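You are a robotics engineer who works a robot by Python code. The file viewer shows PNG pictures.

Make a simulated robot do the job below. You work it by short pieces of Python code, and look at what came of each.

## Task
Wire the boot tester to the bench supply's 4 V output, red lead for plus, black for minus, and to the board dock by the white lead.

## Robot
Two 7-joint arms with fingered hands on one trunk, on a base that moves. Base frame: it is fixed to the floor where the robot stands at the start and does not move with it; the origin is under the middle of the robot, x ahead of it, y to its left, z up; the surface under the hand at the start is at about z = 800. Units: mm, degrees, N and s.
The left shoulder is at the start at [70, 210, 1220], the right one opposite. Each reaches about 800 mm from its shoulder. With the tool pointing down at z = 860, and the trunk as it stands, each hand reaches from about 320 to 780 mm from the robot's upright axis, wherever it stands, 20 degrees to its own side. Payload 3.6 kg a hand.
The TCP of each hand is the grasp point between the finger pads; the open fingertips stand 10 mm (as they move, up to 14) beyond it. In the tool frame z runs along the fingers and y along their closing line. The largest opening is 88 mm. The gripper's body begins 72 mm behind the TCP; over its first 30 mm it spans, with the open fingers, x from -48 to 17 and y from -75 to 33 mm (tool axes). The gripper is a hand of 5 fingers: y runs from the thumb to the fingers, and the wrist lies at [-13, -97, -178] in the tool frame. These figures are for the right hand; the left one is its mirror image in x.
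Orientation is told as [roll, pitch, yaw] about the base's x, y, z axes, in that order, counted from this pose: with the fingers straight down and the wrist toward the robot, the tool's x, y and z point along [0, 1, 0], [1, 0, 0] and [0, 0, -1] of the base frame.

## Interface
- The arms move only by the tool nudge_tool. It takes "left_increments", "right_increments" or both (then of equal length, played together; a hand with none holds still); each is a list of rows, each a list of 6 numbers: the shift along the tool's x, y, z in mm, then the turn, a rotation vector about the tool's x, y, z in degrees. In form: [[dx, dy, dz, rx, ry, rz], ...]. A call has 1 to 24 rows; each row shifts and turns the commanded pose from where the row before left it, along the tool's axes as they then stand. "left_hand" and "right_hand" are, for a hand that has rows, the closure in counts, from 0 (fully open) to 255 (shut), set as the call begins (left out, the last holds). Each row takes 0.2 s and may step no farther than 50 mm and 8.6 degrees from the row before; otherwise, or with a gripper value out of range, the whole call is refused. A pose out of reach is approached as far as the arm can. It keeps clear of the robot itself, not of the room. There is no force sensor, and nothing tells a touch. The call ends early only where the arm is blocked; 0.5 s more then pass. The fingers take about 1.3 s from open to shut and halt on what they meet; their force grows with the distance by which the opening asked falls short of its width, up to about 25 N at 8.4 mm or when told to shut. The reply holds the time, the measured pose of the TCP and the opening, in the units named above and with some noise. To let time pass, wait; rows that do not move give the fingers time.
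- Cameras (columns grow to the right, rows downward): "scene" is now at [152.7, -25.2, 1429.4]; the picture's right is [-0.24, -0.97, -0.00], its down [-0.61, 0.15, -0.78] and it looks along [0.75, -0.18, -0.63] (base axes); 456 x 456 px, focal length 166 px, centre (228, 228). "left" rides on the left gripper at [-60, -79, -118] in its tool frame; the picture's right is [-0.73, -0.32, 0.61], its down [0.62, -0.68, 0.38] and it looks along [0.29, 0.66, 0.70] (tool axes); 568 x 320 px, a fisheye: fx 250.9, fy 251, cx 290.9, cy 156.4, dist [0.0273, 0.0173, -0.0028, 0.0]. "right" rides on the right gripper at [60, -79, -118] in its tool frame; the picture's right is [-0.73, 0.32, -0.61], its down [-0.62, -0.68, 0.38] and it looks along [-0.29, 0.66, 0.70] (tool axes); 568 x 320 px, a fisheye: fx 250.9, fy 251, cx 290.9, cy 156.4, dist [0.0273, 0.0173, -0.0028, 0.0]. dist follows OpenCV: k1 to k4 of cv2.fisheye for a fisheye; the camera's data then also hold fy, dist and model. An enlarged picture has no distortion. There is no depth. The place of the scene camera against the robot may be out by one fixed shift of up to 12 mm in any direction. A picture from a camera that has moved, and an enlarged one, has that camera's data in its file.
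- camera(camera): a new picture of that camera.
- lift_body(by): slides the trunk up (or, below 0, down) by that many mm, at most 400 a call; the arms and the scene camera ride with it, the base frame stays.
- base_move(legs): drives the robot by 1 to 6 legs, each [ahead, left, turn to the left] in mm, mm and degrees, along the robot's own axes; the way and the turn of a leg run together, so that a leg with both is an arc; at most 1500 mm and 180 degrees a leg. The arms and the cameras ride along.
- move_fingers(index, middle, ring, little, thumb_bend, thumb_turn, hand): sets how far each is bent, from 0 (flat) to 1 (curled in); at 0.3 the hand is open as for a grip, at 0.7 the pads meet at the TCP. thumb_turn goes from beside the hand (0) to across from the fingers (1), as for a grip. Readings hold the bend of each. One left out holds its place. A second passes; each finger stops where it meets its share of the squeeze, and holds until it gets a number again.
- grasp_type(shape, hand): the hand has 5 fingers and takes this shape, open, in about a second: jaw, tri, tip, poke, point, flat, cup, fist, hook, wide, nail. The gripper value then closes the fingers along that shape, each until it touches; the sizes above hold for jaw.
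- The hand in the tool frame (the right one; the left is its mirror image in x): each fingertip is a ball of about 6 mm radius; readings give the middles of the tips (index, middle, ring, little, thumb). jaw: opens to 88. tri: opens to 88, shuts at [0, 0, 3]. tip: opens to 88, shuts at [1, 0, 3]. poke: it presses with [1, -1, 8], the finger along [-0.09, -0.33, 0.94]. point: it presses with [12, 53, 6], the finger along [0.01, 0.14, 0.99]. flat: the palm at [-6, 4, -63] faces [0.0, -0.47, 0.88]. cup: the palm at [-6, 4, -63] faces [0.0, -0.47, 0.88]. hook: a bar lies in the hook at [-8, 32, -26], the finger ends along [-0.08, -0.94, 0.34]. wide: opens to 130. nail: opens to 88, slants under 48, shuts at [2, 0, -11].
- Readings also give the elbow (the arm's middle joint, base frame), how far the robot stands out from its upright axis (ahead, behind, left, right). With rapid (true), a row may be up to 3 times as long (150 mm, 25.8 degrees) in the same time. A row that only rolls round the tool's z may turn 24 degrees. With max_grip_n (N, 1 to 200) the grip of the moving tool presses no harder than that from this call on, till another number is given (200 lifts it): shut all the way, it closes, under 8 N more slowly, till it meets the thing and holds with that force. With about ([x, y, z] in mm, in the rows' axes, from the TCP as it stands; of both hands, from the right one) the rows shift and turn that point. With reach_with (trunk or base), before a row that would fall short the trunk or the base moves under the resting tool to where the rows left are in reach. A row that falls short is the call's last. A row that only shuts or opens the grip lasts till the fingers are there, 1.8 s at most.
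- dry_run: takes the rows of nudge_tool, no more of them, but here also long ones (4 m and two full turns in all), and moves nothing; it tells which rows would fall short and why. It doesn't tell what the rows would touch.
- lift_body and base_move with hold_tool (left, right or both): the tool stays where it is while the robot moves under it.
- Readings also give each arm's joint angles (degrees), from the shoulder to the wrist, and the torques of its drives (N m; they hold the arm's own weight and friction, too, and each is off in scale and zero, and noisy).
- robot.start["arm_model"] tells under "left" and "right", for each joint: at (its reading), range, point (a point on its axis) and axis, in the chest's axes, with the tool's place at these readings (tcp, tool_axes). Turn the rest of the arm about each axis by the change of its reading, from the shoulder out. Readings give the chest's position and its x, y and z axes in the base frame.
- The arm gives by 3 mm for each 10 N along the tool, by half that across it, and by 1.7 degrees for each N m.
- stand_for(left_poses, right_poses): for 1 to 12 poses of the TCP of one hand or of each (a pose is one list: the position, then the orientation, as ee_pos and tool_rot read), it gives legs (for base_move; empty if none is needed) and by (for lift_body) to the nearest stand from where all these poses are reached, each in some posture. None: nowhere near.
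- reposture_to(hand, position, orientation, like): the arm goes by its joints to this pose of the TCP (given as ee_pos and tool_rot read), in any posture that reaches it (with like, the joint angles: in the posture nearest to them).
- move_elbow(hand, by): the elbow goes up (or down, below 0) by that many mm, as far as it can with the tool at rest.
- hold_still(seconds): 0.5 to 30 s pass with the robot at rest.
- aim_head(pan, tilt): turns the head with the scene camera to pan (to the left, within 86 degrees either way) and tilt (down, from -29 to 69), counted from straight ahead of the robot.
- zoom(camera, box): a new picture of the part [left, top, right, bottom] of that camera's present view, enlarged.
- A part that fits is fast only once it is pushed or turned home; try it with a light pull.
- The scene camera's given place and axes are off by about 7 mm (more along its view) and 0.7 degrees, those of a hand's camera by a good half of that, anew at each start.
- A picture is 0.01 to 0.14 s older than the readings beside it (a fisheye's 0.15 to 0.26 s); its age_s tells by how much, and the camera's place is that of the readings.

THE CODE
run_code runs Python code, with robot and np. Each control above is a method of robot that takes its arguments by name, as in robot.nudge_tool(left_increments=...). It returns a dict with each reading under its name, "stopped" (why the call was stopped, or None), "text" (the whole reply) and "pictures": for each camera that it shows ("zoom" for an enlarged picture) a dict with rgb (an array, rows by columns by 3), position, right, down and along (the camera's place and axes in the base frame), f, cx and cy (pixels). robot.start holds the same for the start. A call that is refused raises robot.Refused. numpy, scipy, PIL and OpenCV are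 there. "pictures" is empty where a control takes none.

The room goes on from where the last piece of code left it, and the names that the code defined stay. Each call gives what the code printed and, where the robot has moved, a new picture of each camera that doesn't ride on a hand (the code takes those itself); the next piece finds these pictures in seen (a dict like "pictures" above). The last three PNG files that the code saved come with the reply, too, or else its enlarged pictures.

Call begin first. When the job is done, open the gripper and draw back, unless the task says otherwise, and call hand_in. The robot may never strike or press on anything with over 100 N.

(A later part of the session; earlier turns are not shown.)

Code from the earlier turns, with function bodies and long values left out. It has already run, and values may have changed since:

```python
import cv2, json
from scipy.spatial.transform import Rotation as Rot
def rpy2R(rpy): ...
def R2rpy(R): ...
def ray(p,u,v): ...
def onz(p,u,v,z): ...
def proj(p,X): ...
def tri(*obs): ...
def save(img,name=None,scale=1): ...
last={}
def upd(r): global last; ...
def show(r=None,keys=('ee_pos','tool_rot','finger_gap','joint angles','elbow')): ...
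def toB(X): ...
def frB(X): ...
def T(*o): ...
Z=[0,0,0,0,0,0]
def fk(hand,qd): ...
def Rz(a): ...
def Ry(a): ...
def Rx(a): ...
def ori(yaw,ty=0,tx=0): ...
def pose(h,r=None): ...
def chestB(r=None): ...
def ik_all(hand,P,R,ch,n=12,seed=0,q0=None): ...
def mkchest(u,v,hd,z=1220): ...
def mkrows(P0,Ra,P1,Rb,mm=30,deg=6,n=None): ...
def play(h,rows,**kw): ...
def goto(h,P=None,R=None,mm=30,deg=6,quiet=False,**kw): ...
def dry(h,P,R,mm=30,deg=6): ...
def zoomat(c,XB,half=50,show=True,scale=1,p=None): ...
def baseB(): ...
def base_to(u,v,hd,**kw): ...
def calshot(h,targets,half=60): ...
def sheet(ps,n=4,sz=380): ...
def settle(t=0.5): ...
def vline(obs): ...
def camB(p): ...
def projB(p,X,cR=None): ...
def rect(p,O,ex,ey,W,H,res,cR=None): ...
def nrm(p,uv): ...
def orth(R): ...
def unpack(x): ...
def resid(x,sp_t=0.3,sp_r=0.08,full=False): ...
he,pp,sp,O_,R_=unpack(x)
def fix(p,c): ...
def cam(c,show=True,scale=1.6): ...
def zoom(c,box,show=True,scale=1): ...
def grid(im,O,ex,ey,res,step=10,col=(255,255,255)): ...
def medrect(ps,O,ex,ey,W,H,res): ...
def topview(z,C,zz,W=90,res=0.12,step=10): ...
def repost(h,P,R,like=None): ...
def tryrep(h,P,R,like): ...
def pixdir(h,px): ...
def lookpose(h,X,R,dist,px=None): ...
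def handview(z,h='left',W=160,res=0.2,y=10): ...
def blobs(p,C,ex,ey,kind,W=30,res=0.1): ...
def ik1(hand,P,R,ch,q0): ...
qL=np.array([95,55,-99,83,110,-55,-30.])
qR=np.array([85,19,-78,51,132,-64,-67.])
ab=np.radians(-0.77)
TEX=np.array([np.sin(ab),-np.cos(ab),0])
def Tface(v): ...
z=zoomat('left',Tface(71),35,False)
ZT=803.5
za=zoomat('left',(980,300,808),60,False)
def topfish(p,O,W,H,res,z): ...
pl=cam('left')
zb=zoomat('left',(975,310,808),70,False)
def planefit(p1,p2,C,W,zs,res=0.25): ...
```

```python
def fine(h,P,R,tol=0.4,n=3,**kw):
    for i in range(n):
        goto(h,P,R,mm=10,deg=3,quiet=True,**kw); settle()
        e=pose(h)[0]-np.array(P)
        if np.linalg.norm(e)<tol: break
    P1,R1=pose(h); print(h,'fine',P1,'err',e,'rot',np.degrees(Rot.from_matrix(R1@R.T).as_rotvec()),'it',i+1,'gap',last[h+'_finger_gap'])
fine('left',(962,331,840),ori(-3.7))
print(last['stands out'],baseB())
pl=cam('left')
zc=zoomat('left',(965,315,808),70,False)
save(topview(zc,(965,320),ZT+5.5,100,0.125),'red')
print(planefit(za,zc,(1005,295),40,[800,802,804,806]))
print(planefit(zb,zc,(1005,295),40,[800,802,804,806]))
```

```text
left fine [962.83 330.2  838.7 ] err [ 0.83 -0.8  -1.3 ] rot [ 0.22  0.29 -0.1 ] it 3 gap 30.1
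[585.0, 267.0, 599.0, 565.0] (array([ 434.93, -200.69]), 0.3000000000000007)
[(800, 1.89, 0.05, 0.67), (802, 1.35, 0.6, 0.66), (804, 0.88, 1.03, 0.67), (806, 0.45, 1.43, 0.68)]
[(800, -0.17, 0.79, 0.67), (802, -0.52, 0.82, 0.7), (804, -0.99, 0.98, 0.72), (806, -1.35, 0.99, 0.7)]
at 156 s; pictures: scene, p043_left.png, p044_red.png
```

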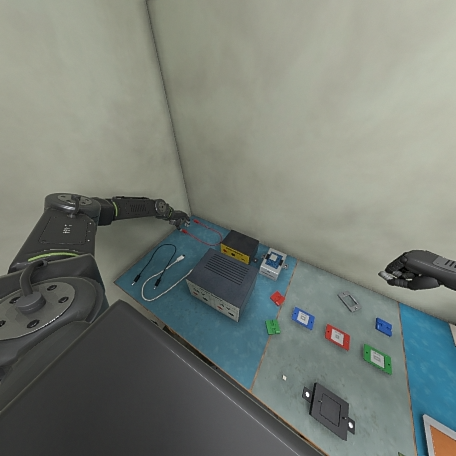

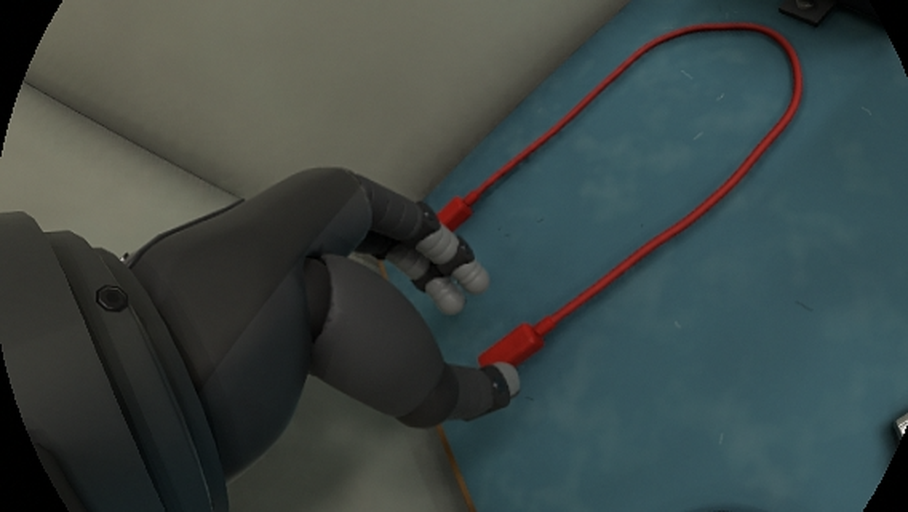

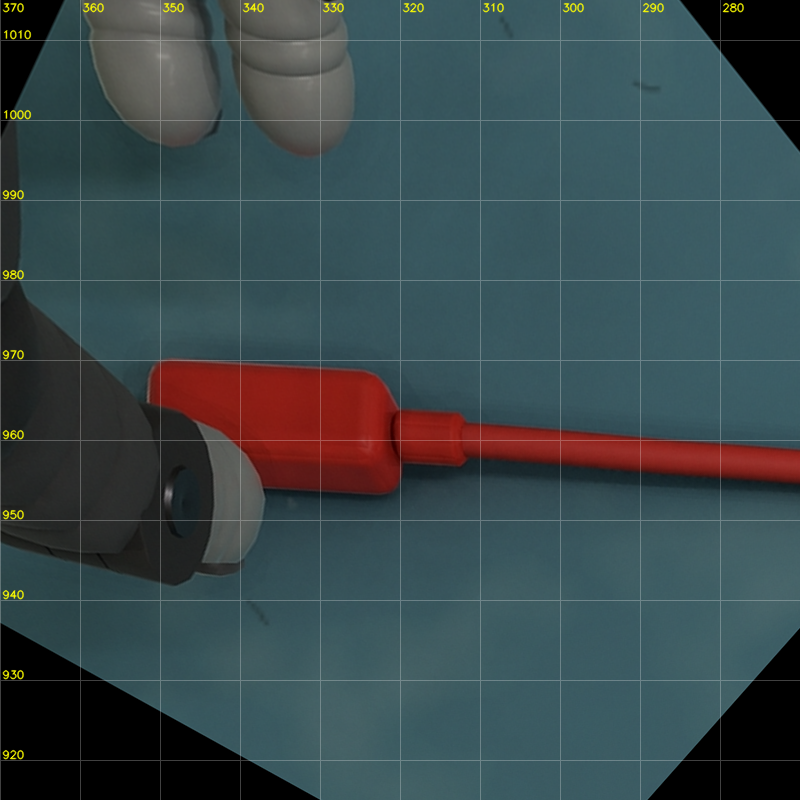

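```python
def nud(h,d=(0,0,0),rv=(0,0,0),n=1,hold=0.5,**kw):
    P,R=pose(h); row=[float(a) for a in np.r_[R.T@np.array(d,float)/n,R.T@np.array(rv,float)/n]]
    r=play(h,[row]*n,**kw)
    if hold: settle(hold)
    return r
z0=zoomat('left',(990,290,804),50,False)
Pprev=pose('left')[0]
for d in [(0,0,0),(0,0,0),(0.5,0,0),(0.5,0,0),(0.5,0,0),(-0.5,0,0),(-0.5,0,0),(0,0.5,0),(0,0.5,0),(0,-1,0),(0,0,0.5),(0,0,0.5),(0,0,1),(0,0,-1),(0,0,-1)]:
    r=nud('left',d); Pa=pose('left',r)[0]; P=pose('left')[0]
    z=zoomat('left',(990,290,804),50,False)
    print(d,'d',P-Pprev,'settle',P-Pa,'rot',last['left_tool_rot'],'vis',planefit(z0,z,(995,288),40,[803],0.1)[0][1:], 'chest',last['chest position'])
    Pprev=P
```

```text
(0, 0, 0) d [0.09 0.04 0.1 ] settle [0.  0.  0.1] rot [0.2, 0.3, -24.3] vis (-0.03, 0.0, 0.36) chest [338.4, -341.4, 1222.1]
(0, 0, 0) d [0. 0. 0.] settle [0. 0. 0.] rot [0.2, 0.3, -24.3] vis (-0.02, -0.16, 0.34) chest [338.4, -341.5, 1222.1]
(0.5, 0, 0) d [0. 0. 0.] settle [0. 0. 0.] rot [0.2, 0.3, -24.3] vis (-0.01, 0.01, 0.4) chest [338.4, -341.5, 1222.1]
(0.5, 0, 0) d [0.68 0.47 0.1 ] settle [ 0.16 -0.15  0.  ] rot [0.2, 0.3, -24.3] vis (-1.81, -0.49, 0.3) chest [338.4, -341.4, 1222.1]
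(0.5, 0, 0) d [0. 0. 0.] settle [0. 0. 0.] rot [0.2, 0.3, -24.3] vis (-1.9, -0.4, 0.31) chest [338.4, -341.5, 1222.1]
(-0.5, 0, 0) d [-0.55  0.33  0.8 ] settle [-0.13  0.06  0.  ] rot [0.2, 0.3, -24.3] vis (-0.19, -0.61, 0.34) chest [338.4, -341.5, 1222.1]
(-0.5, 0, 0) d [0.09 0.04 0.  ] settle [0. 0. 0.] rot [0.2, 0.3, -24.3] vis (-0.19, -0.8, 0.36) chest [338.4, -341.5, 1222.1]
(0, 0.5, 0) d [0. 0. 0.] settle [0. 0. 0.] rot [0.2, 0.3, -24.3] vis (-0.18, -0.62, 0.3) chest [338.4, -341.5, 1222.1]
(0, 0.5, 0) d [ 0.14  0.48 -1.  ] settle [0.  0.  0.1] rot [0.2, 0.3, -24.3] vis (-1.0, -1.1, 0.31) chest [338.4, -341.5, 1222.1]
(0, -1, 0) d [-1.12 -0.42  0.9 ] settle [-0.07  0.19  0.2 ] rot [0.2, 0.3, -24.3] vis (1.23, -0.99, 0.26) chest [338.4, -341.5, 1222.1]
(0, 0, 0.5) d [0. 0. 0.] settle [0. 0. 0.] rot [0.2, 0.3, -24.3] vis (1.34, -0.72, 0.21) chest [338.4, -341.4, 1222.1]
(0, 0, 0.5) d [ 0.42 -0.27  1.5 ] settle [0.  0.  0.1] rot [0.2, 0.3, -24.3] vis (-1.59, 0.19, 0.34) chest [338.4, -341.4, 1222.1]
(0, 0, 1) d [ 0.15  1.02 -0.6 ] settle [0.  0.  0.1] rot [0.2, 0.3, -24.3] vis (0.35, -0.02, 0.3) chest [338.4, -341.4, 1222.1]
(0, 0, -1) d [-1.48 -1.19  0.4 ] settle [ 0.13 -0.06 -0.1 ] rot [0.2, 0.3, -24.3] vis (-0.19, -0.88, 0.31) chest [338.4, -341.4, 1222.1]
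(0, 0, -1) d [-0.04  0.09  0.1 ] settle [-0.04  0.09  0.  ] rot [0.2, 0.3, -24.3] vis (-0.2, -0.8, 0.35) chest [338.4, -341.4, 1222.1]
at 170 s; pictures: scene, 376_zoom.png, 380_zoom.png, 384_zoom.png
```

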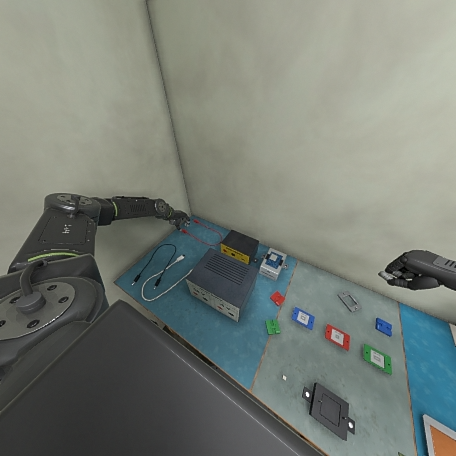

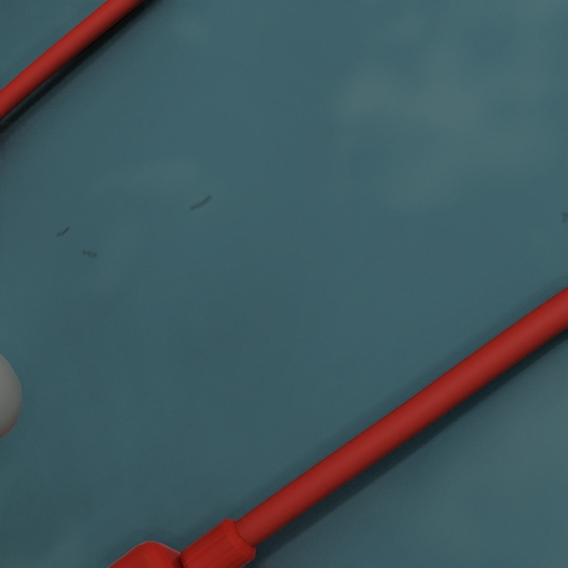

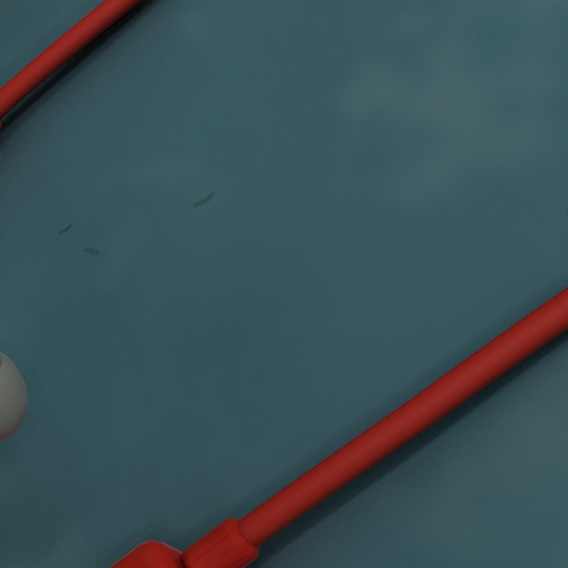

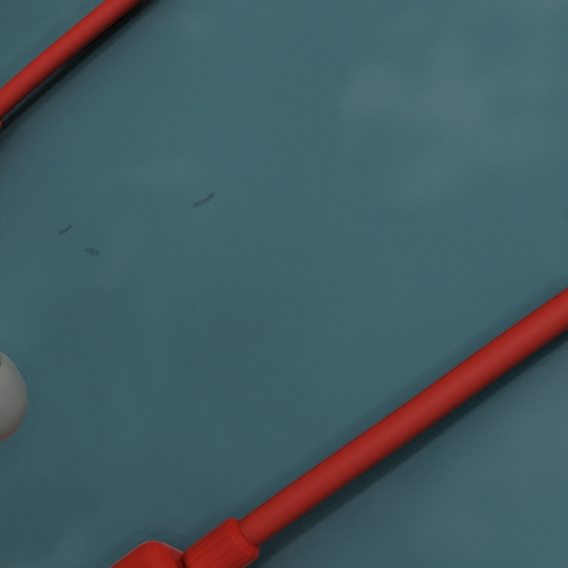

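```python
def rawshift(z0,z,C=(995,288),W=50,zz=803.5,res=0.1):
    z2=dict(z0); z2['rgb']=z['rgb']
    O=(C[0]+W/2,C[1]+W/2,zz); ims=[]
    for p in (z0,z2):
        im,m,_=rect(p,O,(0,-1,0),(-1,0,0),W,W,res); g=cv2.cvtColor(im,cv2.COLOR_RGB2GRAY).astype(np.float32)
        ims.append(cv2.GaussianBlur(g,(0,0),3)-cv2.GaussianBlur(g,(0,0),20))
    M=np.eye(2,3,dtype=np.float32)
    cc,M=cv2.findTransformECC(ims[0],ims[1],M,cv2.MOTION_TRANSLATION,(3,100,1e-5),None,5)
    return np.array([M[1,2]*res,M[0,2]*res])
pp_=cam('left',False); uv=proj(pp_,frB((990,290,804))); box=[round(uv[0]-50),round(uv[1]-50),round(uv[0]+50),round(uv[1]+50)]
z0=zoom('left',box,False); P0=pose('left')[0]; cmd=np.zeros(3)
for d in [(0.5,0,0)]*5+[(-0.5,0,0)]*5+[(0,0.5,0)]*3+[(0,-0.5,0)]*3+[(0,0,0)]:
    r=nud('left',d); cmd+=d; z=zoom('left',box,False)
    print('cmd',cmd,'read',pose('left')[0]-P0,'cam',toB(z['position']-z0['position']),'true',rawshift(z0,z))
save(z['rgb'],'x',0.3)
```

```text
cmd [0.5 0.  0. ] read [ 1.64  1.04 -2.8 ] cam [-1.22  0.71 -0.7 ] true [-0.73  0.02]
cmd [1. 0. 0.] read [ 1.42  0.21 -1.1 ] cam [-0.1  -0.57 -0.9 ] true [-0.17 -0.76]
cmd [1.5 0.  0. ] read [ 2.76  0.61 -2.2 ] cam [ 0.33  0.55 -0.5 ] true [ 0.72 -0.23]
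cmd [2. 0. 0.] read [ 2.76  0.61 -2.2 ] cam [ 0.33  0.55 -0.5 ] true [ 0.73 -0.24]
cmd [2.5 0.  0. ] read [ 3.32 -0.04 -1.3 ] cam [ 0.96 -0.28 -0.3 ] true [ 2.13 -0.82]
cmd [2. 0. 0.] read [ 3.99 -0.96 -1.1 ] cam [ 0.24  0.51 -0.9 ] true [ 1.33 -1.29]
cmd [1.5 0.  0. ] read [ 3.99 -0.96 -1.1 ] cam [ 0.24  0.51 -0.9 ] true [ 1.32 -1.2 ]
cmd [1. 0. 0.] read [ 0.77 -0.35 -2.1 ] cam [ 0.02 -0.63 -1.3 ] true [-0.21 -0.69]
cmd [0.5 0.  0. ] read [ 0.81 -0.45 -2.1 ] cam [ 0.02 -0.63 -1.3 ] true [-0.19 -0.76]
cmd [0. 0. 0.] read [ 0.09 -0.82 -2.2 ] cam [-1.11 -0.74 -1.1 ] true [-1.   -1.23]
cmd [0.  0.5 0. ] read [ 0.93  1.52 -1.4 ] cam [-1.07 -0.29 -0.5 ] true [-0.55 -0.17]
cmd [0. 1. 0.] read [ 0.93  1.52 -1.4 ] cam [-1.07 -0.29 -0.5 ] true [-0.61 -0.24]
cmd [0.  1.5 0. ] read [ 1.02  2.41 -1.7 ] cam [0.03 0.22 0.1 ] true [-0.72  0.69]
cmd [0. 1. 0.] read [ 1.02  2.41 -1.7 ] cam [0.03 0.22 0.1 ] true [-0.74  0.58]
cmd [0.  0.5 0. ] read [ 0.23  0.51 -2.  ] cam [-1.86  0.69  0.2 ] true [-1.04 -0.64]
cmd [0. 0. 0.] read [ 0.23  0.51 -2.  ] cam [-1.86  0.69  0.2 ] true [-0.96 -0.57]
cmd [0. 0. 0.] read [ 0.23  0.51 -2.  ] cam [-1.86  0.69  0.2 ] true [-0.95 -0.56]
at 186 s; pictures: scene, p045_x.png
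```

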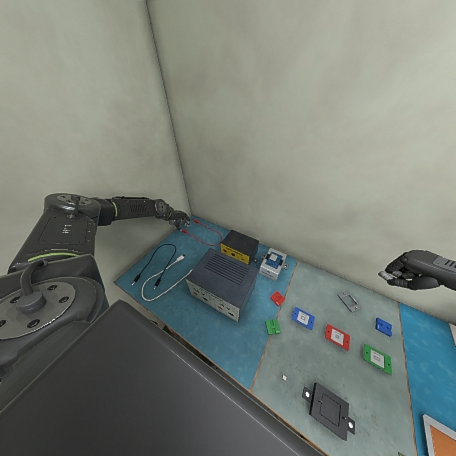

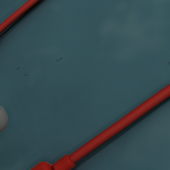

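```python
CMD={}
def sync(h=None):
    for k_ in ([h] if h else ['left','right']): CMD[k_]=pose(k_)
sync()
def play(h,rows,**kw):
    for i in range(0,len(rows),24):
        ch=rows[i:i+24]
        r=upd(robot.nudge_tool(**{h+'_increments':ch},**kw))
        P,R=CMD[h]
        for w in ch: P=P+R@np.array(w[:3]); R=R@Rot.from_rotvec(w[3:],degrees=True).as_matrix()
        CMD[h]=(P,R)
        extra=[l for l in r['text'].split('\n') if any(k_ in l for k_ in ('short','block','stop','back'))]
        if extra: print('NOTE',extra)
        if r.get('stopped') or extra or np.linalg.norm(pose(h)[0]-P)>12:
            print('resync; was',P,'now',pose(h)[0]); sync(h); r['bad']=True; break
    return r
def rep(h):
    P1,R1=pose(h); P,R=CMD[h]
    print(h,'cmd',P,'read-cmd',P1-P,'rot',np.degrees(Rot.from_matrix(R1@R.T).as_rotvec()),'q',np.round(last[h+'_joint angles']),'elb',toB(last[h+'_elbow']).round(),'gap',last[h+'_finger_gap'])
def goto(h,P=None,R=None,mm=30,deg=6,quiet=False,blend=True,**kw):
    P0,Ra=CMD[h]; P=P0 if P is None else np.array(P,float); R=Ra if R is None else R
    r=play(h,mkrows(P0,Ra,P,R,mm,deg),**kw)
    if not quiet: rep(h)
    if blend and not r.get('bad') and np.linalg.norm(P-P0)>25:
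        P1,R1=pose(h); rv=Rot.from_matrix(R1@R.T).as_rotvec()
        CMD[h]=(P+0.4*(P1-P),Rot.from_rotvec(0.4*rv).as_matrix()@R)
    return r
def nud(h,d=(0,0,0),rv=(0,0,0),n=1,hold=0.5,**kw):
    P,R=CMD[h]; r=play(h,mkrows(P,R,P+np.array(d,float),Rot.from_rotvec(rv,degrees=True).as_matrix()@R,n=n),**kw)
    if hold: settle(hold)
    return r
def dry(h,P,R,mm=30,deg=6):
    P0,Ra=CMD[h]; rows=mkrows(P0,Ra,P,R,mm,deg)
    if len(rows)>24: rows=mkrows(P0,Ra,P,R,n=24)
    return robot.dry_run(**{h+'_increments':rows})['text'].split('\n')[0]
def base_to(u,v,hd,**kw):
    b,h=baseB(); d=Rz(-h)@np.array([u-b[0],v-b[1],0])
    legs=[]
    if np.hypot(d[0],d[1])>3: legs.append([float(d[0]),float(d[1]),0])
    if abs(hd-h)>0.7: legs.append([0,0,float(hd-h)])
    if legs: upd(robot.base_move(legs=legs,**kw))
    settle(); sync(); print('base',baseB(),'L',pose('left')[0],'R',pose('right')[0],last['stands out'])
CMD['left']=(P0+np.array([0.7,0.3,-1.4]),CMD['left'][1])
goto('left',(961,331.5,825),ori(-3.7),mm=8)
for zz in (818,815,813.5):
    goto('left',(961,331.5,zz),mm=3,quiet=True); settle(); rep('left'); print(last['left_fingertips'],last['left_joint torques'])
z=zoomat('left',(961,331,809),45,True)
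```

```text
left cmd [961.  331.5 825. ] read-cmd [-0.14 -0.86  0.4 ] rot [-0.2   0.01  0.2 ] q [  70.   69. -106.   62.  123.  -20.  -31.] elb [ 627.  284. 1167.] gap 30.1
left cmd [961.  331.5 818. ] read-cmd [-0.54 -1.22  0.4 ] rot [-0.2   0.01  0.3 ] q [  68.   68. -105.   61.  125.  -20.  -33.] elb [ 630.  282. 1159.] gap 30.1
[[-7.0, 21.2, 4.2], [6.4, 20.9, 3.5], [20.6, -6.0, -45.5], [29.7, -7.1, -52.4], [-0.8, -22.3, 2.0]] [10.03, 4.2, 3.49, -1.24, 0.13, 0.45, -0.1]
left cmd [961.  331.5 815. ] read-cmd [ 0.06 -0.25  0.3 ] rot [-0.2   0.01  0.3 ] q [  67.   67. -104.   60.  125.  -20.  -34.] elb [ 631.  282. 1156.] gap 30.1
[[-7.0, 21.2, 4.2], [6.4, 20.9, 3.5], [20.6, -6.0, -45.5], [29.7, -7.1, -52.4], [-0.8, -22.3, 2.0]] [9.8, 3.76, 3.75, -1.64, 0.13, 0.35, -0.15]
left cmd [961.  331.5 813.5] read-cmd [ 0.09 -0.35  0.6 ] rot [-0.2   0.01  0.3 ] q [  66.   67. -104.   60.  126.  -20.  -34.] elb [ 631.  280. 1158.] gap 30.1
[[-7.0, 21.2, 4.2], [6.4, 20.9, 3.5], [20.6, -6.0, -45.5], [29.7, -7.1, -52.4], [-0.8, -22.3, 2.0]] [10.02, 4.87, 3.67, -1.45, 0.18, 0.43, -0.14]
at 191 s; pictures: scene, p046_zleft.png
```

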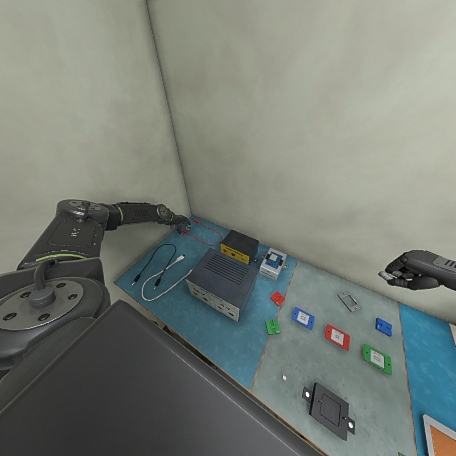

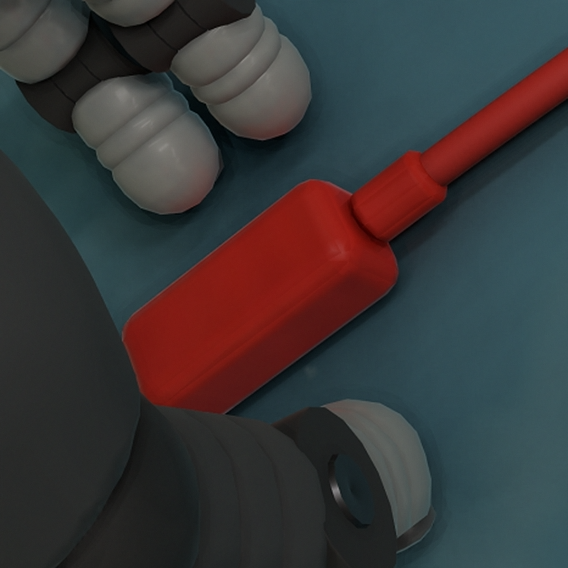

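```python
goto('left',(961,332,813.5),quiet=True)
play('left',[Z]*3,left_hand=205); settle(); print(last['left_fingertips'],last['left_finger_gap'])
play('left',[Z]*4,left_hand=255); settle(); print(last['left_fingertips'],last['left_finger_gap'],last['left_bend'])
z=zoomat('left',(961,331,809),45,True)
goto('left',(961,330,850),mm=8); settle(); print(last['left_fingertips'],last['left_finger_gap'])
def inhand(h='left',half=45,show=True,scale=1):
    P,R=pose(h); return zoomat(h,P+R@np.array([0,0,4.]),half,show,scale)
z=inhand()
```

```text
[[-6.0, 14.7, 3.5], [7.1, 13.7, 2.5], [21.0, -5.7, -46.2], [31.7, -7.3, -51.7], [-0.2, -15.8, 1.7]] 17.0
[[-7.4, 10.1, 3.1], [8.4, 9.2, 2.7], [22.1, -5.1, -54.3], [31.2, -6.2, -57.6], [-0.3, -8.5, 1.4]] 7.4 [0.67, 0.67, 1.0, 1.0, 0.67, 1.0]
left cmd [961. 330. 850.] read-cmd [ 0.16  0.97 -1.3 ] rot [-0.21 -0.09  0.2 ] q [  78.   71. -114.   67.  120.  -21.  -26.] elb [ 623.  289. 1181.] gap 7.5
[[-7.6, 10.5, 2.6], [8.4, 9.2, 2.7], [21.0, -3.4, -54.2], [30.9, -5.2, -58.7], [-0.3, -8.5, 1.4]] 7.4
at 197 s; pictures: scene, p047_zleft.png, p048_zleft.png
```

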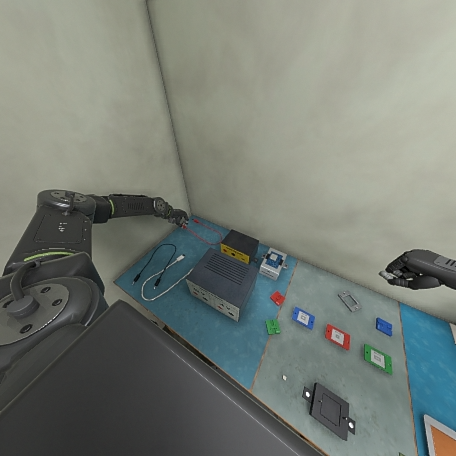

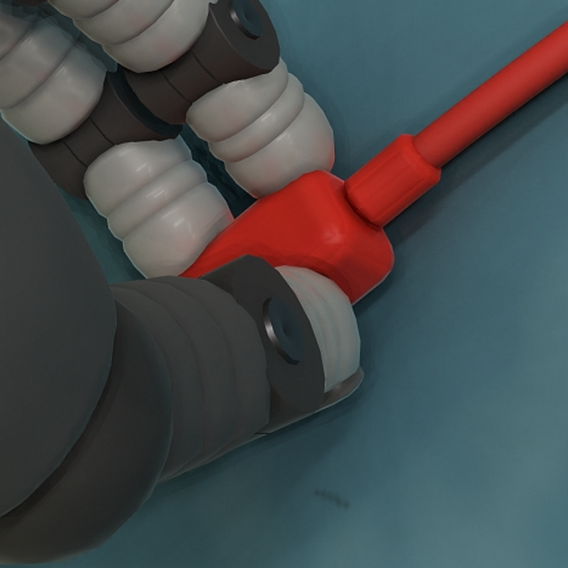

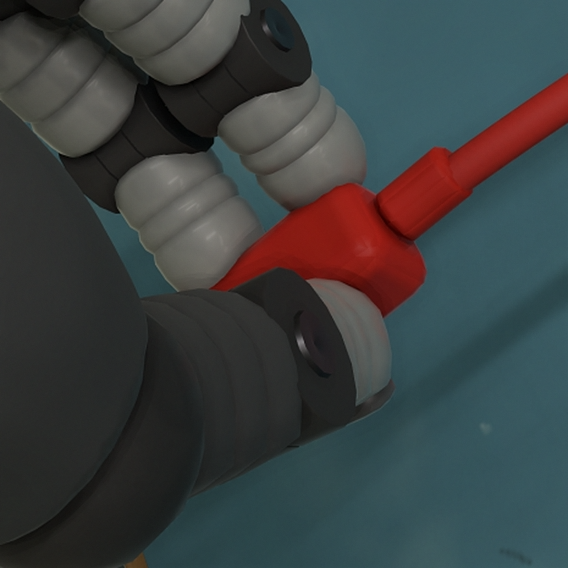

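```python
goto('left',(920,290,980),ori(-20),mm=20)
print(dry('left',(720,260,980),ori(-40)))
goto('left',(720,260,980),ori(-40),mm=15); settle()
upd(robot.aim_head(pan=35,tilt=45))
zs=zoomat('scene',(880,230,850),65,True,1.8)
z=inhand()
```

```text
left cmd [920. 290. 980.] read-cmd [ 1.65 -0.71 -0.4 ] rot [ 0.23  0.34 -0.  ] q [  94.   87. -105.   89.  106.  -45.  -26.] elb [ 545.  310. 1215.] gap 6.6
every row is in reach
left cmd [720. 260. 980.] read-cmd [-1.65 -1.46  0.5 ] rot [ 0.14  0.01 -0.  ] q [  95.  122. -104.  118.  112.  -57.  -54.] elb [ 366.  286. 1197.] gap 7.5
at 204 s; pictures: scene, p049_zscene.png, p050_zleft.png
```

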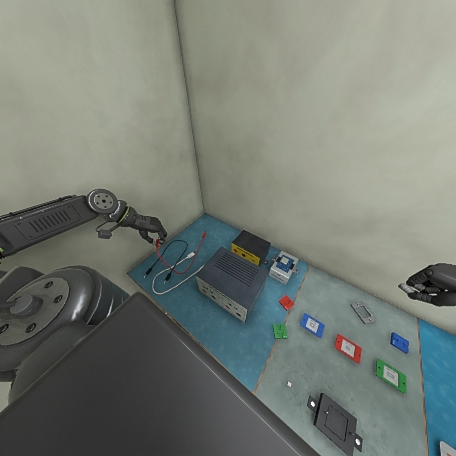

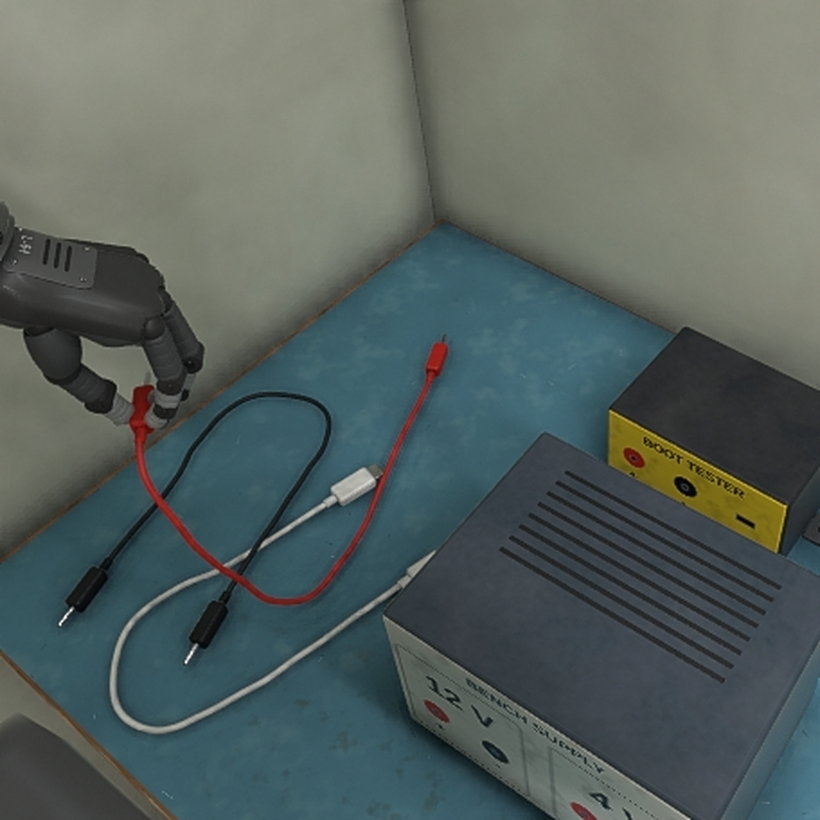

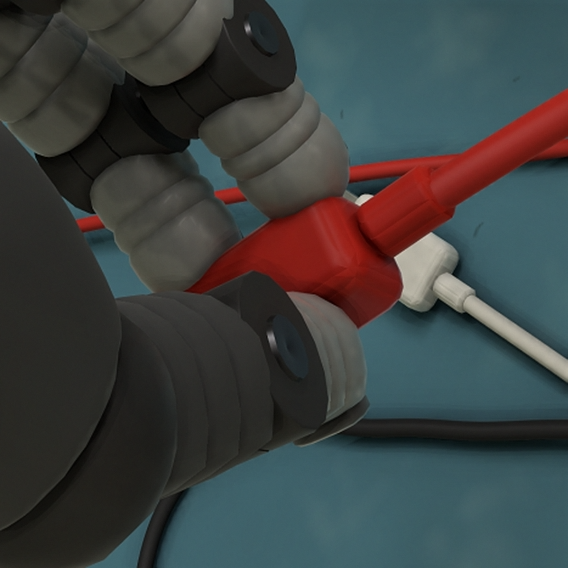

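```python
RT=ori(-90.8,0,-20)
print(dry('left',(800,200,960),ori(-70,0,-10)))
goto('left',(800,200,960),ori(-70,0,-10),mm=15)
print(dry('left',(890,160,930),RT))
goto('left',(890,160,930),RT,mm=15); settle()
print(last['left_fingertips'],last['left_finger_gap'],last['left_bend'])
for i in range(3): upd(robot.move_fingers(ring=0,little=0,hand='left'))
print(last['left_fingertips'],last['left_finger_gap'],last['left_bend'])
z=inhand()
RO=ori(90,0,-35); P,c,d=lookpose('right',(920,160,926),RO,380,(205,135)); print(P,c,d,dry('right',P,RO))
zs=zoomat('scene',(880,200,850),65,True,1.8)
```

```text
every row is in reach
left cmd [800. 200. 960.] read-cmd [-0.44 -0.77 -1.1 ] rot [ 0.04 -0.4   0.27] q [ 105.   98. -122.  102.  134.  -60.  -86.] elb [ 486.  313. 1207.] gap 6.1
every row is in reach
left cmd [890. 160. 930.] read-cmd [ 1.44 -0.62  0.4 ] rot [-0.2   0.28 -0.  ] q [  84.   67. -112.   69.  158.  -76. -114.] elb [ 644.  281. 1194.] gap 6.2
[[-3.9, 10.7, 2.9], [6.1, 6.4, 1.9], [21.0, -3.4, -54.2], [30.9, -5.2, -58.7], [-4.8, -8.5, 1.9]] 6.2 [0.67, 0.7, 1.0, 1.0, 0.67, 0.99]
[[-5.6, 10.0, 2.8], [10.8, 6.0, 1.6], [26.8, 70.2, -11.9], [42.5, 54.0, -25.7], [-2.9, -9.4, 1.9]] 4.2 [0.67, 0.7, 0.13, 0.19, 0.63, 1.0]
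[ 988.55  -63.31 1008.08] [ 928.55 -195.7  1059.43] [-0.02  0.94 -0.35] every row is in reach
at 213 s; pictures: scene, p051_zleft.png, p052_zscene.png
```

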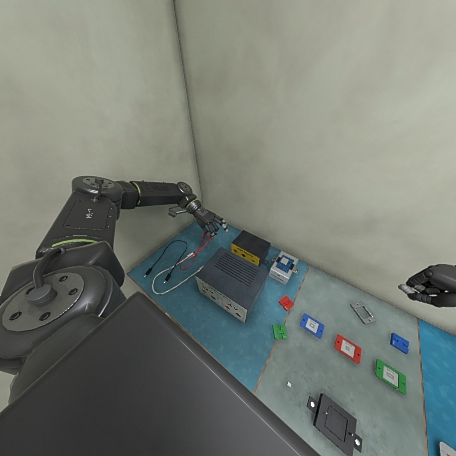

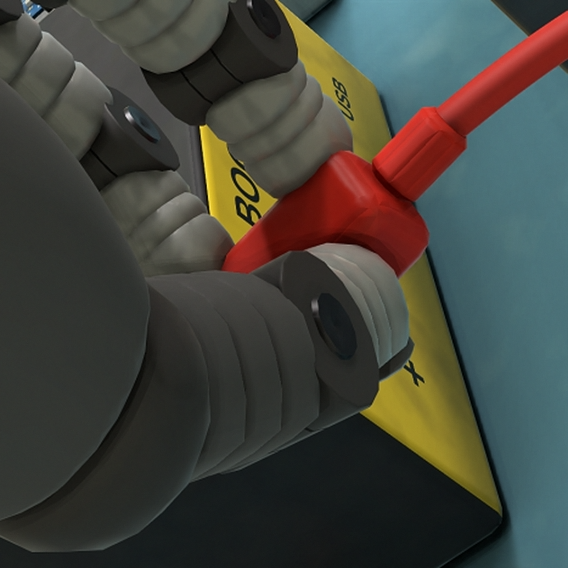

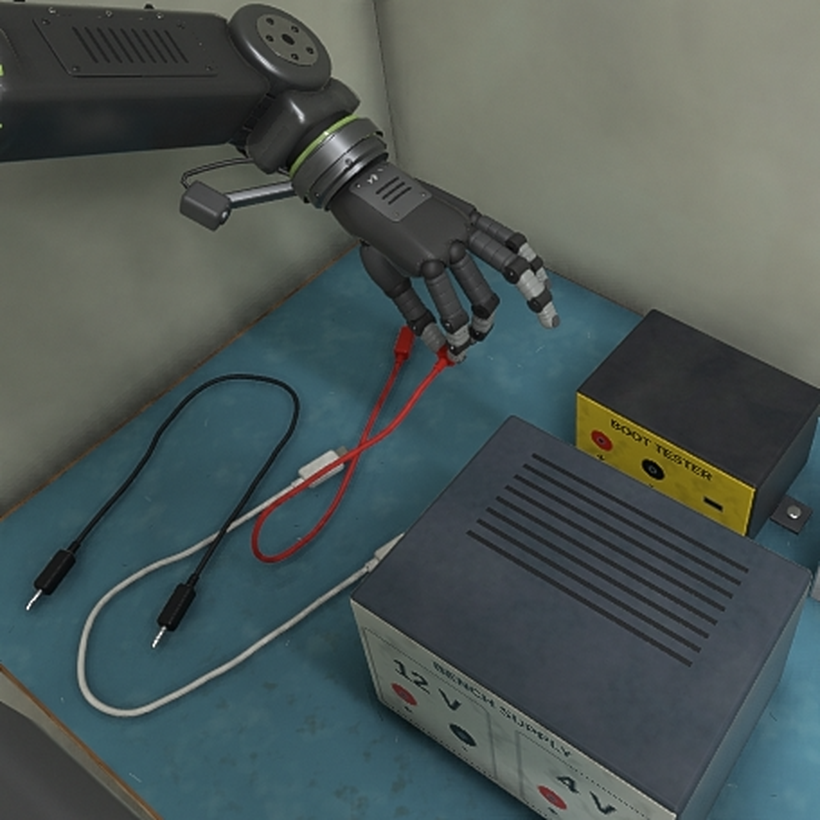

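```python
RO=ori(90,0,-35); P,c,d=lookpose('right',(920,160,926),RO,400,(205,135))
goto('right',(880,-250,1060),ori(80,0,-25))
goto('right',P,RO); settle()
print(last['left_fingertips'],last['left_finger_gap'],last['left_bend'])
pr=cam('right')
zr=zoomat('right',(905,160,935),28,True,1.4)
z=inhand()
```

```text
right cmd [ 880. -250. 1060.] read-cmd [ 1.78  0.61 -0.7 ] rot [ 0.2  -0.03  0.2 ] q [ 83.  57. -89. 118. 119. -31. -40.] elb [ 700. -653. 1197.] gap 0.0
right cmd [ 989.    -82.03 1015.11] read-cmd [-0.29  0.09  0.39] rot [ 0.1  -0.16  0.19] q [ 69.  16. -76.  68. 132. -43. -71.] elb [ 789. -471. 1119.] gap 0.0
[[-5.6, 10.0, 2.8], [10.8, 6.0, 1.6], [26.7, 70.9, -12.8], [42.5, 54.0, -25.7], [-2.9, -9.4, 1.9]] 4.1 [0.67, 0.7, 0.13, 0.18, 0.63, 1.0]
at 217 s; pictures: scene, p053_right.png, p054_zright.png, p055_zleft.png
```

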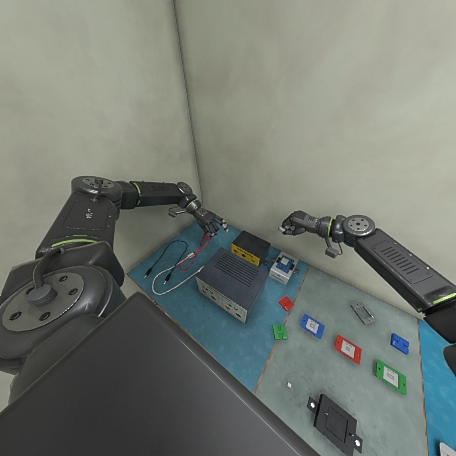

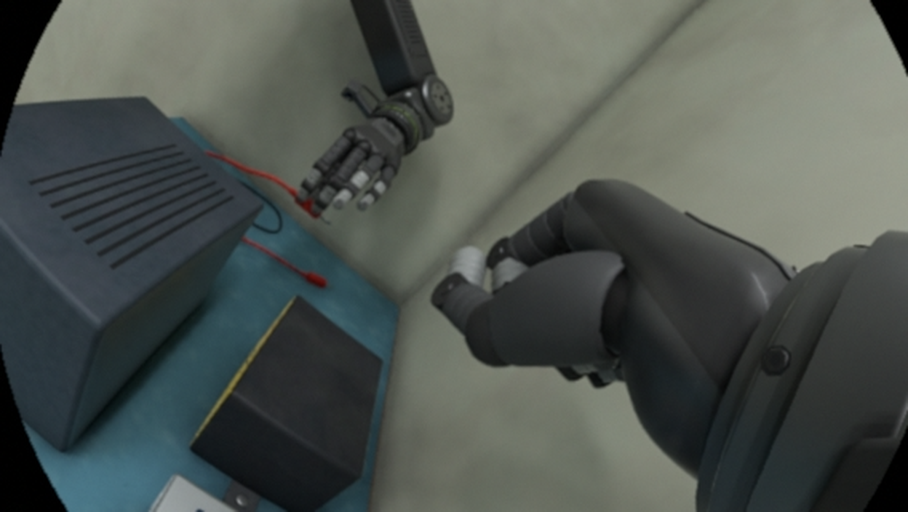

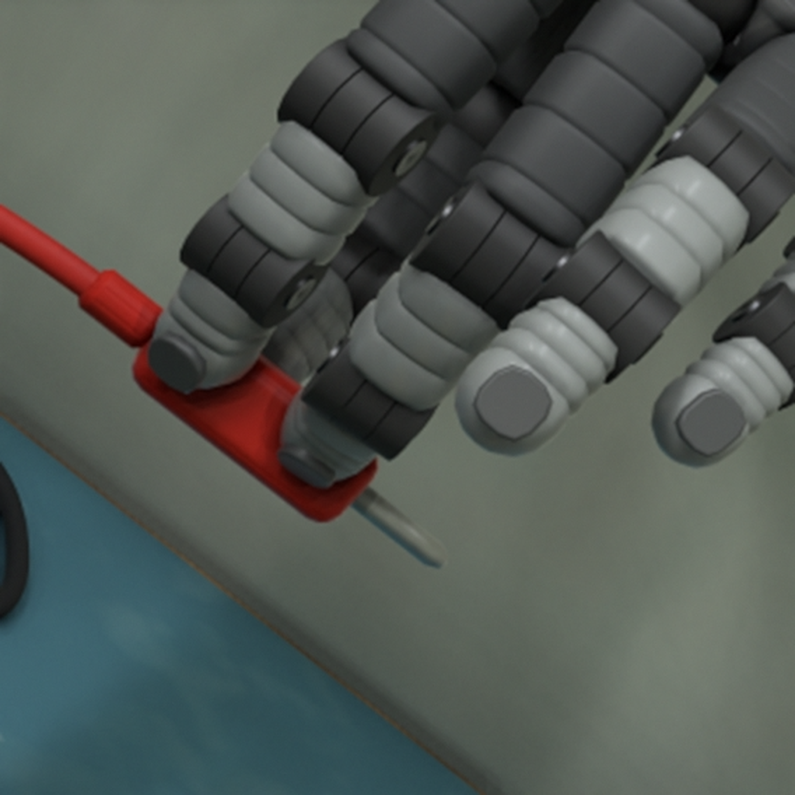

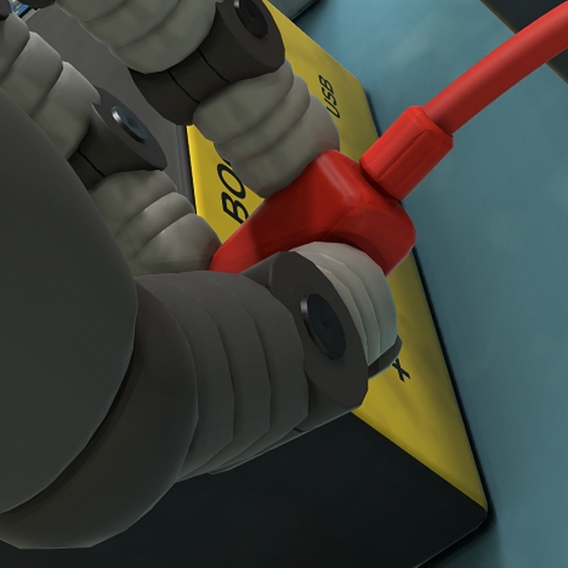

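```python
zl=z
RO2=ori(60,0,-30); P,c,d=lookpose('right',(920,160,926),RO2,360,(205,135)); print(P,c,dry('right',P,RO2))
goto('right',P,RO2); settle()
zr2=zoomat('right',(905,160,935),28,True,1.4)
print(last['left_fingertips'])
```

```text
[ 880.34  -44.88 1018.61] [ 764.67 -125.23 1081.3 ] every row is in reach
right cmd [ 880.34  -44.88 1018.61] read-cmd [-0.74  0.63 -1.11] rot [-0.09  0.05  0.1 ] q [ 119.   -0. -138.  114.  161.   39.  -33.] elb [ 787. -390. 1348.] gap 0.0
[[-5.6, 10.0, 2.8], [10.8, 6.0, 1.6], [26.7, 70.9, -12.8], [42.5, 54.0, -25.7], [-2.9, -9.4, 1.9]]
at 220 s; pictures: scene, p056_zright.png
```

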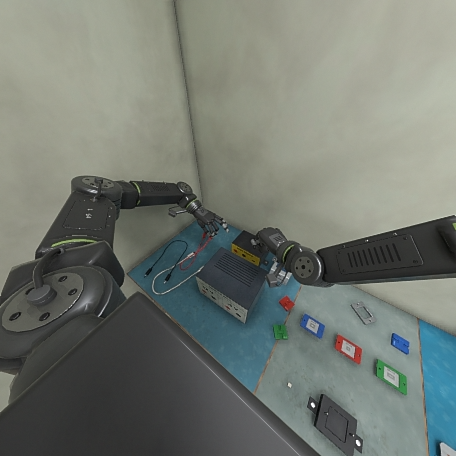

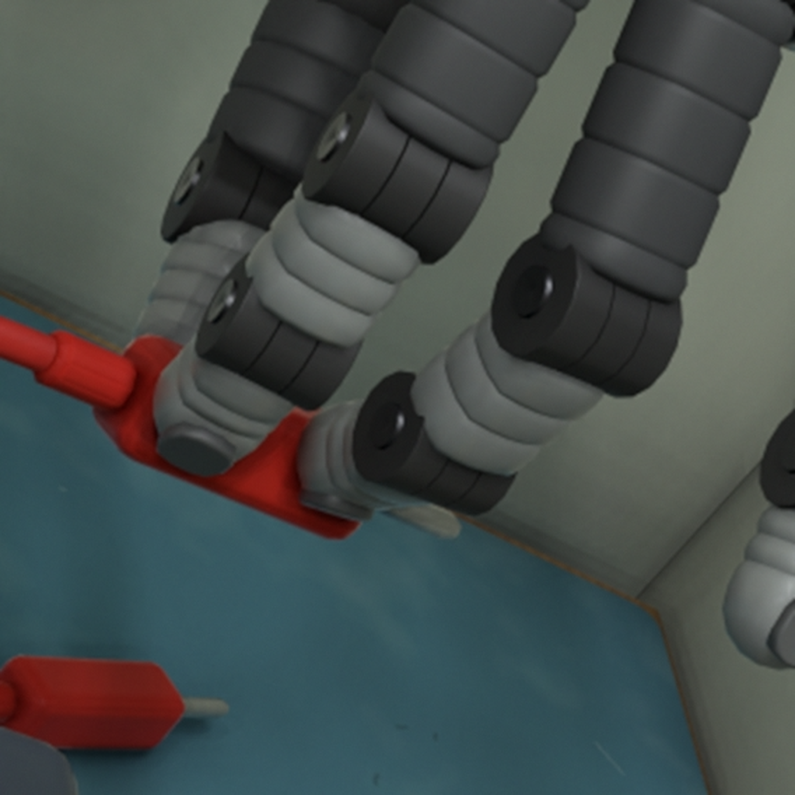

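```python
k=1.4
tip,e1=T((zr,446/k,565/k),(zr2,461/k,530/k))
rel,e2=T((zr,92/k,282/k),(zr2,45/k,353/k),(zl,440,120))
print(tip,e1,rel,e2,np.linalg.norm(tip-rel))
P,R=pose('left'); Pc,Rc=CMD['left']; P=(P+Pc)/2
tipT=R.T@(tip-P); relT=R.T@(rel-P); ax=(tipT-relT)/np.linalg.norm(tipT-relT)
print('tool',tipT,relT,ax,np.degrees(np.arctan2(ax[1],ax[0])),np.degrees(np.arcsin(ax[2])))
print('world axis',R@ax)
```

```text
[920.2  161.75 921.89] [0.6, 0.6] [868.71 154.33 924.36] [1.0, 0.2, 1.2] 52.08152176342012
tool [29.24 -4.25  7.01] [-22.17   4.08   7.61] [ 0.99 -0.16 -0.01] -9.201613379761579 -0.6552923289437315
world axis [ 0.99  0.14 -0.05]
at 220 s; pictures: none, as the robot has not moved
```

```python
def align(ax,to=(1,0,0)):
    v=np.cross(ax,to); s_=np.linalg.norm(v)
    return Rot.from_rotvec(v/max(s_,1e-9)*np.arctan2(s_,np.dot(ax,to))).as_matrix()
def boxpts(P,R,lo=(-48,-44,-109),hi=(23,35,-10)):
    c=np.array([[a,b,c_] for a in (lo[0],hi[0]) for b in (lo[1],hi[1]) for c_ in (lo[2],hi[2])],float); w=P+c@R.T; return w.min(0),w.max(0)
SP=np.array([936.1,71.5,842.0])
RO=ori(86,0,-38); PO,c,d=lookpose('right',SP-[6,0,0],RO,400,(205,135)); print(PO,c,d,boxpts(PO,RO))
goto('right',(900,-200,1040),ori(80,0,-35))
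print(dry('right',PO,RO))
RI=ori(-90.8,0,-25)@align(ax)
PI=SP-RI@tipT; print('TCP when tip at face',PI)
print(dry('left',PI+[-5,90,30],RI))
```

```text
[ 981.74 -179.07  918.32] [ 912.48 -309.46  962.66] [ 0.04  0.95 -0.3 ] (array([ 951.7 , -283.95,  899.11]), array([1031.12, -156.1 , 1025.76]))
right cmd [ 900. -200. 1040.] read-cmd [-1.13 -0.29 -0.2 ] rot [-0.18  0.12 -0.34] q [ 72.  50. -84. 112. 123. -22. -50.] elb [ 718. -626. 1157.] gap 0.0
every row is in reach
TCP when tip at face [906.69  75.45 848.46]
left hand would fall short: row 1, 2 (row 1: joint 5, 6 at its end (1 is at the shoulder); short by 5.0 mm and 1.0 degrees; no clear posture reaches the last pose from here; it does with the base 100.0 mm ahead and 0.0 to the left; it does with the tool turned by [13.0, -7.0, 1.0] degrees about the base axes; with reach_with the robot looks for a place from which the rows are in reach)
at 222 s; pictures: scene
```

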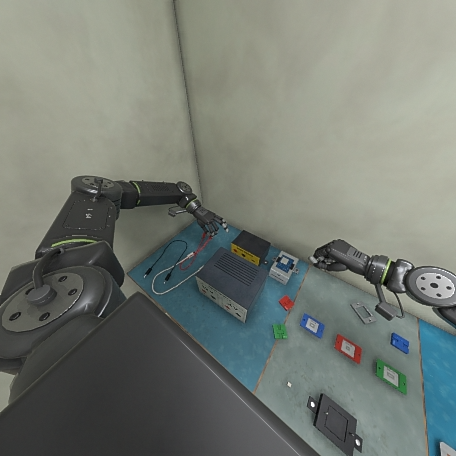

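```python
for st in [(470,-165,-12,1220),(470,-165,-20,1220),(490,-175,-12,1220),(470,-165,-12,1300)]:
    ch=mkchest(*st); print('stand',st)
    for nm,h,P,R,q0 in [('pre','left',PI+[-5,90,0],RI,qL),('T+','left',PI,RI,qL),('obs','right',PO,RO,qR)]:
        q_,e,m,el=ik1(h,P,R,ch,q0); print('  ',nm,np.round(q_),'err',round(e,1),'marg',round(m),np.round(el))
base_to(475,-170,-14,hold_tool='both')
rep('left')
r=upd(robot.move_elbow(hand='left',by=-70)); settle(); rep('left')
print(last['stands out'],last['left_fingertips'])
print(dry('left',PI+[-5,90,30],RI))
```

```text
stand (470, -165, -12, 1220)
   pre [  18.   76.  -50.   70.  149.  -79. -126.] err 0.0 marg 2 [ 687.  303. 1133.]
   T+ [  11.   71.  -38.   85.  139.  -68. -113.] err 0.0 marg 13 [ 683.  296. 1108.]
   obs [ 48.  14. -58.  66. 119. -58. -83.] err 0.0 marg 23 [ 711. -483. 1029.]
stand (470, -165, -20, 1220)
   pre [ 100.   93. -147.   80.  164.  -70. -137.] err 15.0 marg 0 [ 715.  298. 1196.]
   T+ [ -27.   70.   -0.   88.  139.  -69. -114.] err 0.0 marg 12 [ 684.  289. 1114.]
   obs [ 53.   2. -64.  53. 124. -62. -88.] err 0.0 marg 19 [ 705. -460. 1048.]
stand (490, -175, -12, 1220)
   pre [   6.   78.  -39.   73.  150.  -79. -128.] err 0.0 marg 2 [ 691.  301. 1139.]
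   T+ [  -1.   72.  -27.   88.  138.  -69. -113.] err 0.0 marg 12 [ 683.  293. 1110.]
   obs [ 45.  16. -57.  73. 116. -56. -79.] err 0.0 marg 25 [ 719. -500. 1019.]
stand (470, -165, -12, 1300)
   pre [  32.   64.  -75.   51.  157.  -81. -139.] err 0.1 marg 0 [ 723.  268. 1170.]
   T+ [  16.   60.  -45.   69.  137.  -71. -122.] err 0.0 marg 10 [ 697.  263. 1140.]
   obs [ 45.   7. -57.  47. 122. -63. -99.] err 0.0 marg 18 [ 712. -445. 1094.]
base (array([ 476.47, -173.31]), -13.5) L [888.94 160.05 930.3 ] R [ 899.07 -199.69 1039.5 ] [500.0, 267.0, 631.0, 434.0]
left cmd [888.94 160.05 930.3 ] read-cmd [0. 0. 0.] rot [0. 0. 0.] q [  81.   98. -112.   92.  154.  -68. -113.] elb [ 651.  316. 1215.] gap 4.1
left cmd [888.94 160.05 930.3 ] read-cmd [ 0.13 -0.06 -0.1 ] rot [0. 0. 0.] q [ 128.  105. -146.   92.  139.  -75. -103.] elb [ 627.  316. 1165.] gap 4.1
[500.0, 267.0, 631.0, 433.0] [[-5.6, 10.0, 2.8], [10.8, 6.0, 1.6], [26.7, 70.9, -12.8], [42.5, 54.0, -25.7], [-4.3, -8.6, 2.4]]
every row is in reach
at 228 s; pictures: scene
```

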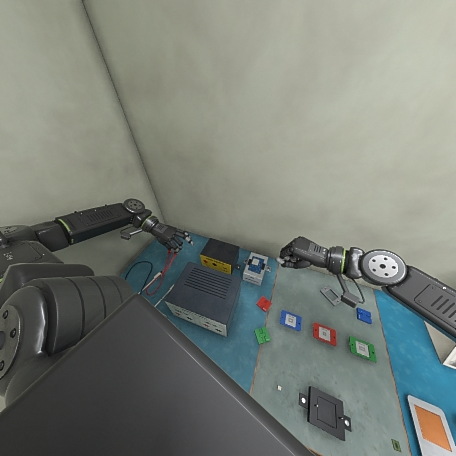

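```python
def drypath(h,wps):
    P,R=CMD[h]; rows=[]
    for P1,R1 in wps:
        R1=R if R1 is None else R1; rows+=mkrows(P,R,P1,R1,40,8); P,R=np.array(P1,float),R1
    return robot.dry_run(**{h+'_increments':rows[:24]})['text'].split('\n')[0],len(rows)
print(drypath('left',[(PI+[-5,60,30],RI),(PI+[-5,50,0],RI),(PI+[-5,0,0],RI),(PI+[16,0,0],RI)]))
t=dry('right',PO,RO); print(t)
if 'every' in t: goto('right',PO,RO,mm=20)
goto('left',PI+[-6,65,30],RI,mm=12,deg=4)
goto('left',PI+[-6,55,0],RI,mm=8); settle()
pr=cam('right')
zr=zoomat('right',(915,110,850),32,True,1.4)
z=inhand()
print(last['left_fingertips'])
```

```text
('every row is in reach', 6)
every row is in reach
right cmd [ 981.74 -179.07  918.32] read-cmd [ 0.79 -1.15  2.98] rot [ 0.1  -0.01 -0.5 ] q [ 55.  15. -72.  65. 134. -51. -88.] elb [ 727. -507. 1057.] gap 0.0
left cmd [900.69 140.45 878.46] read-cmd [ 0.4   1.4  -0.36] rot [ 0.07 -0.19  0.12] q [  30.   85.  -67.   81.  159.  -73. -128.] elb [ 697.  301. 1182.] gap 3.9
left cmd [900.69 130.45 848.46] read-cmd [0.96 1.04 0.04] rot [ 0.09 -0.1   0.07] q [  28.   81.  -68.   78.  158.  -71. -130.] elb [ 705.  297. 1161.] gap 3.9
[[-5.6, 10.0, 2.8], [10.8, 6.0, 1.6], [26.7, 70.9, -12.8], [42.5, 54.0, -25.7], [-4.3, -8.6, 2.4]]
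at 237 s; pictures: scene, p057_right.png, p058_zright.png, p059_zleft.png
```

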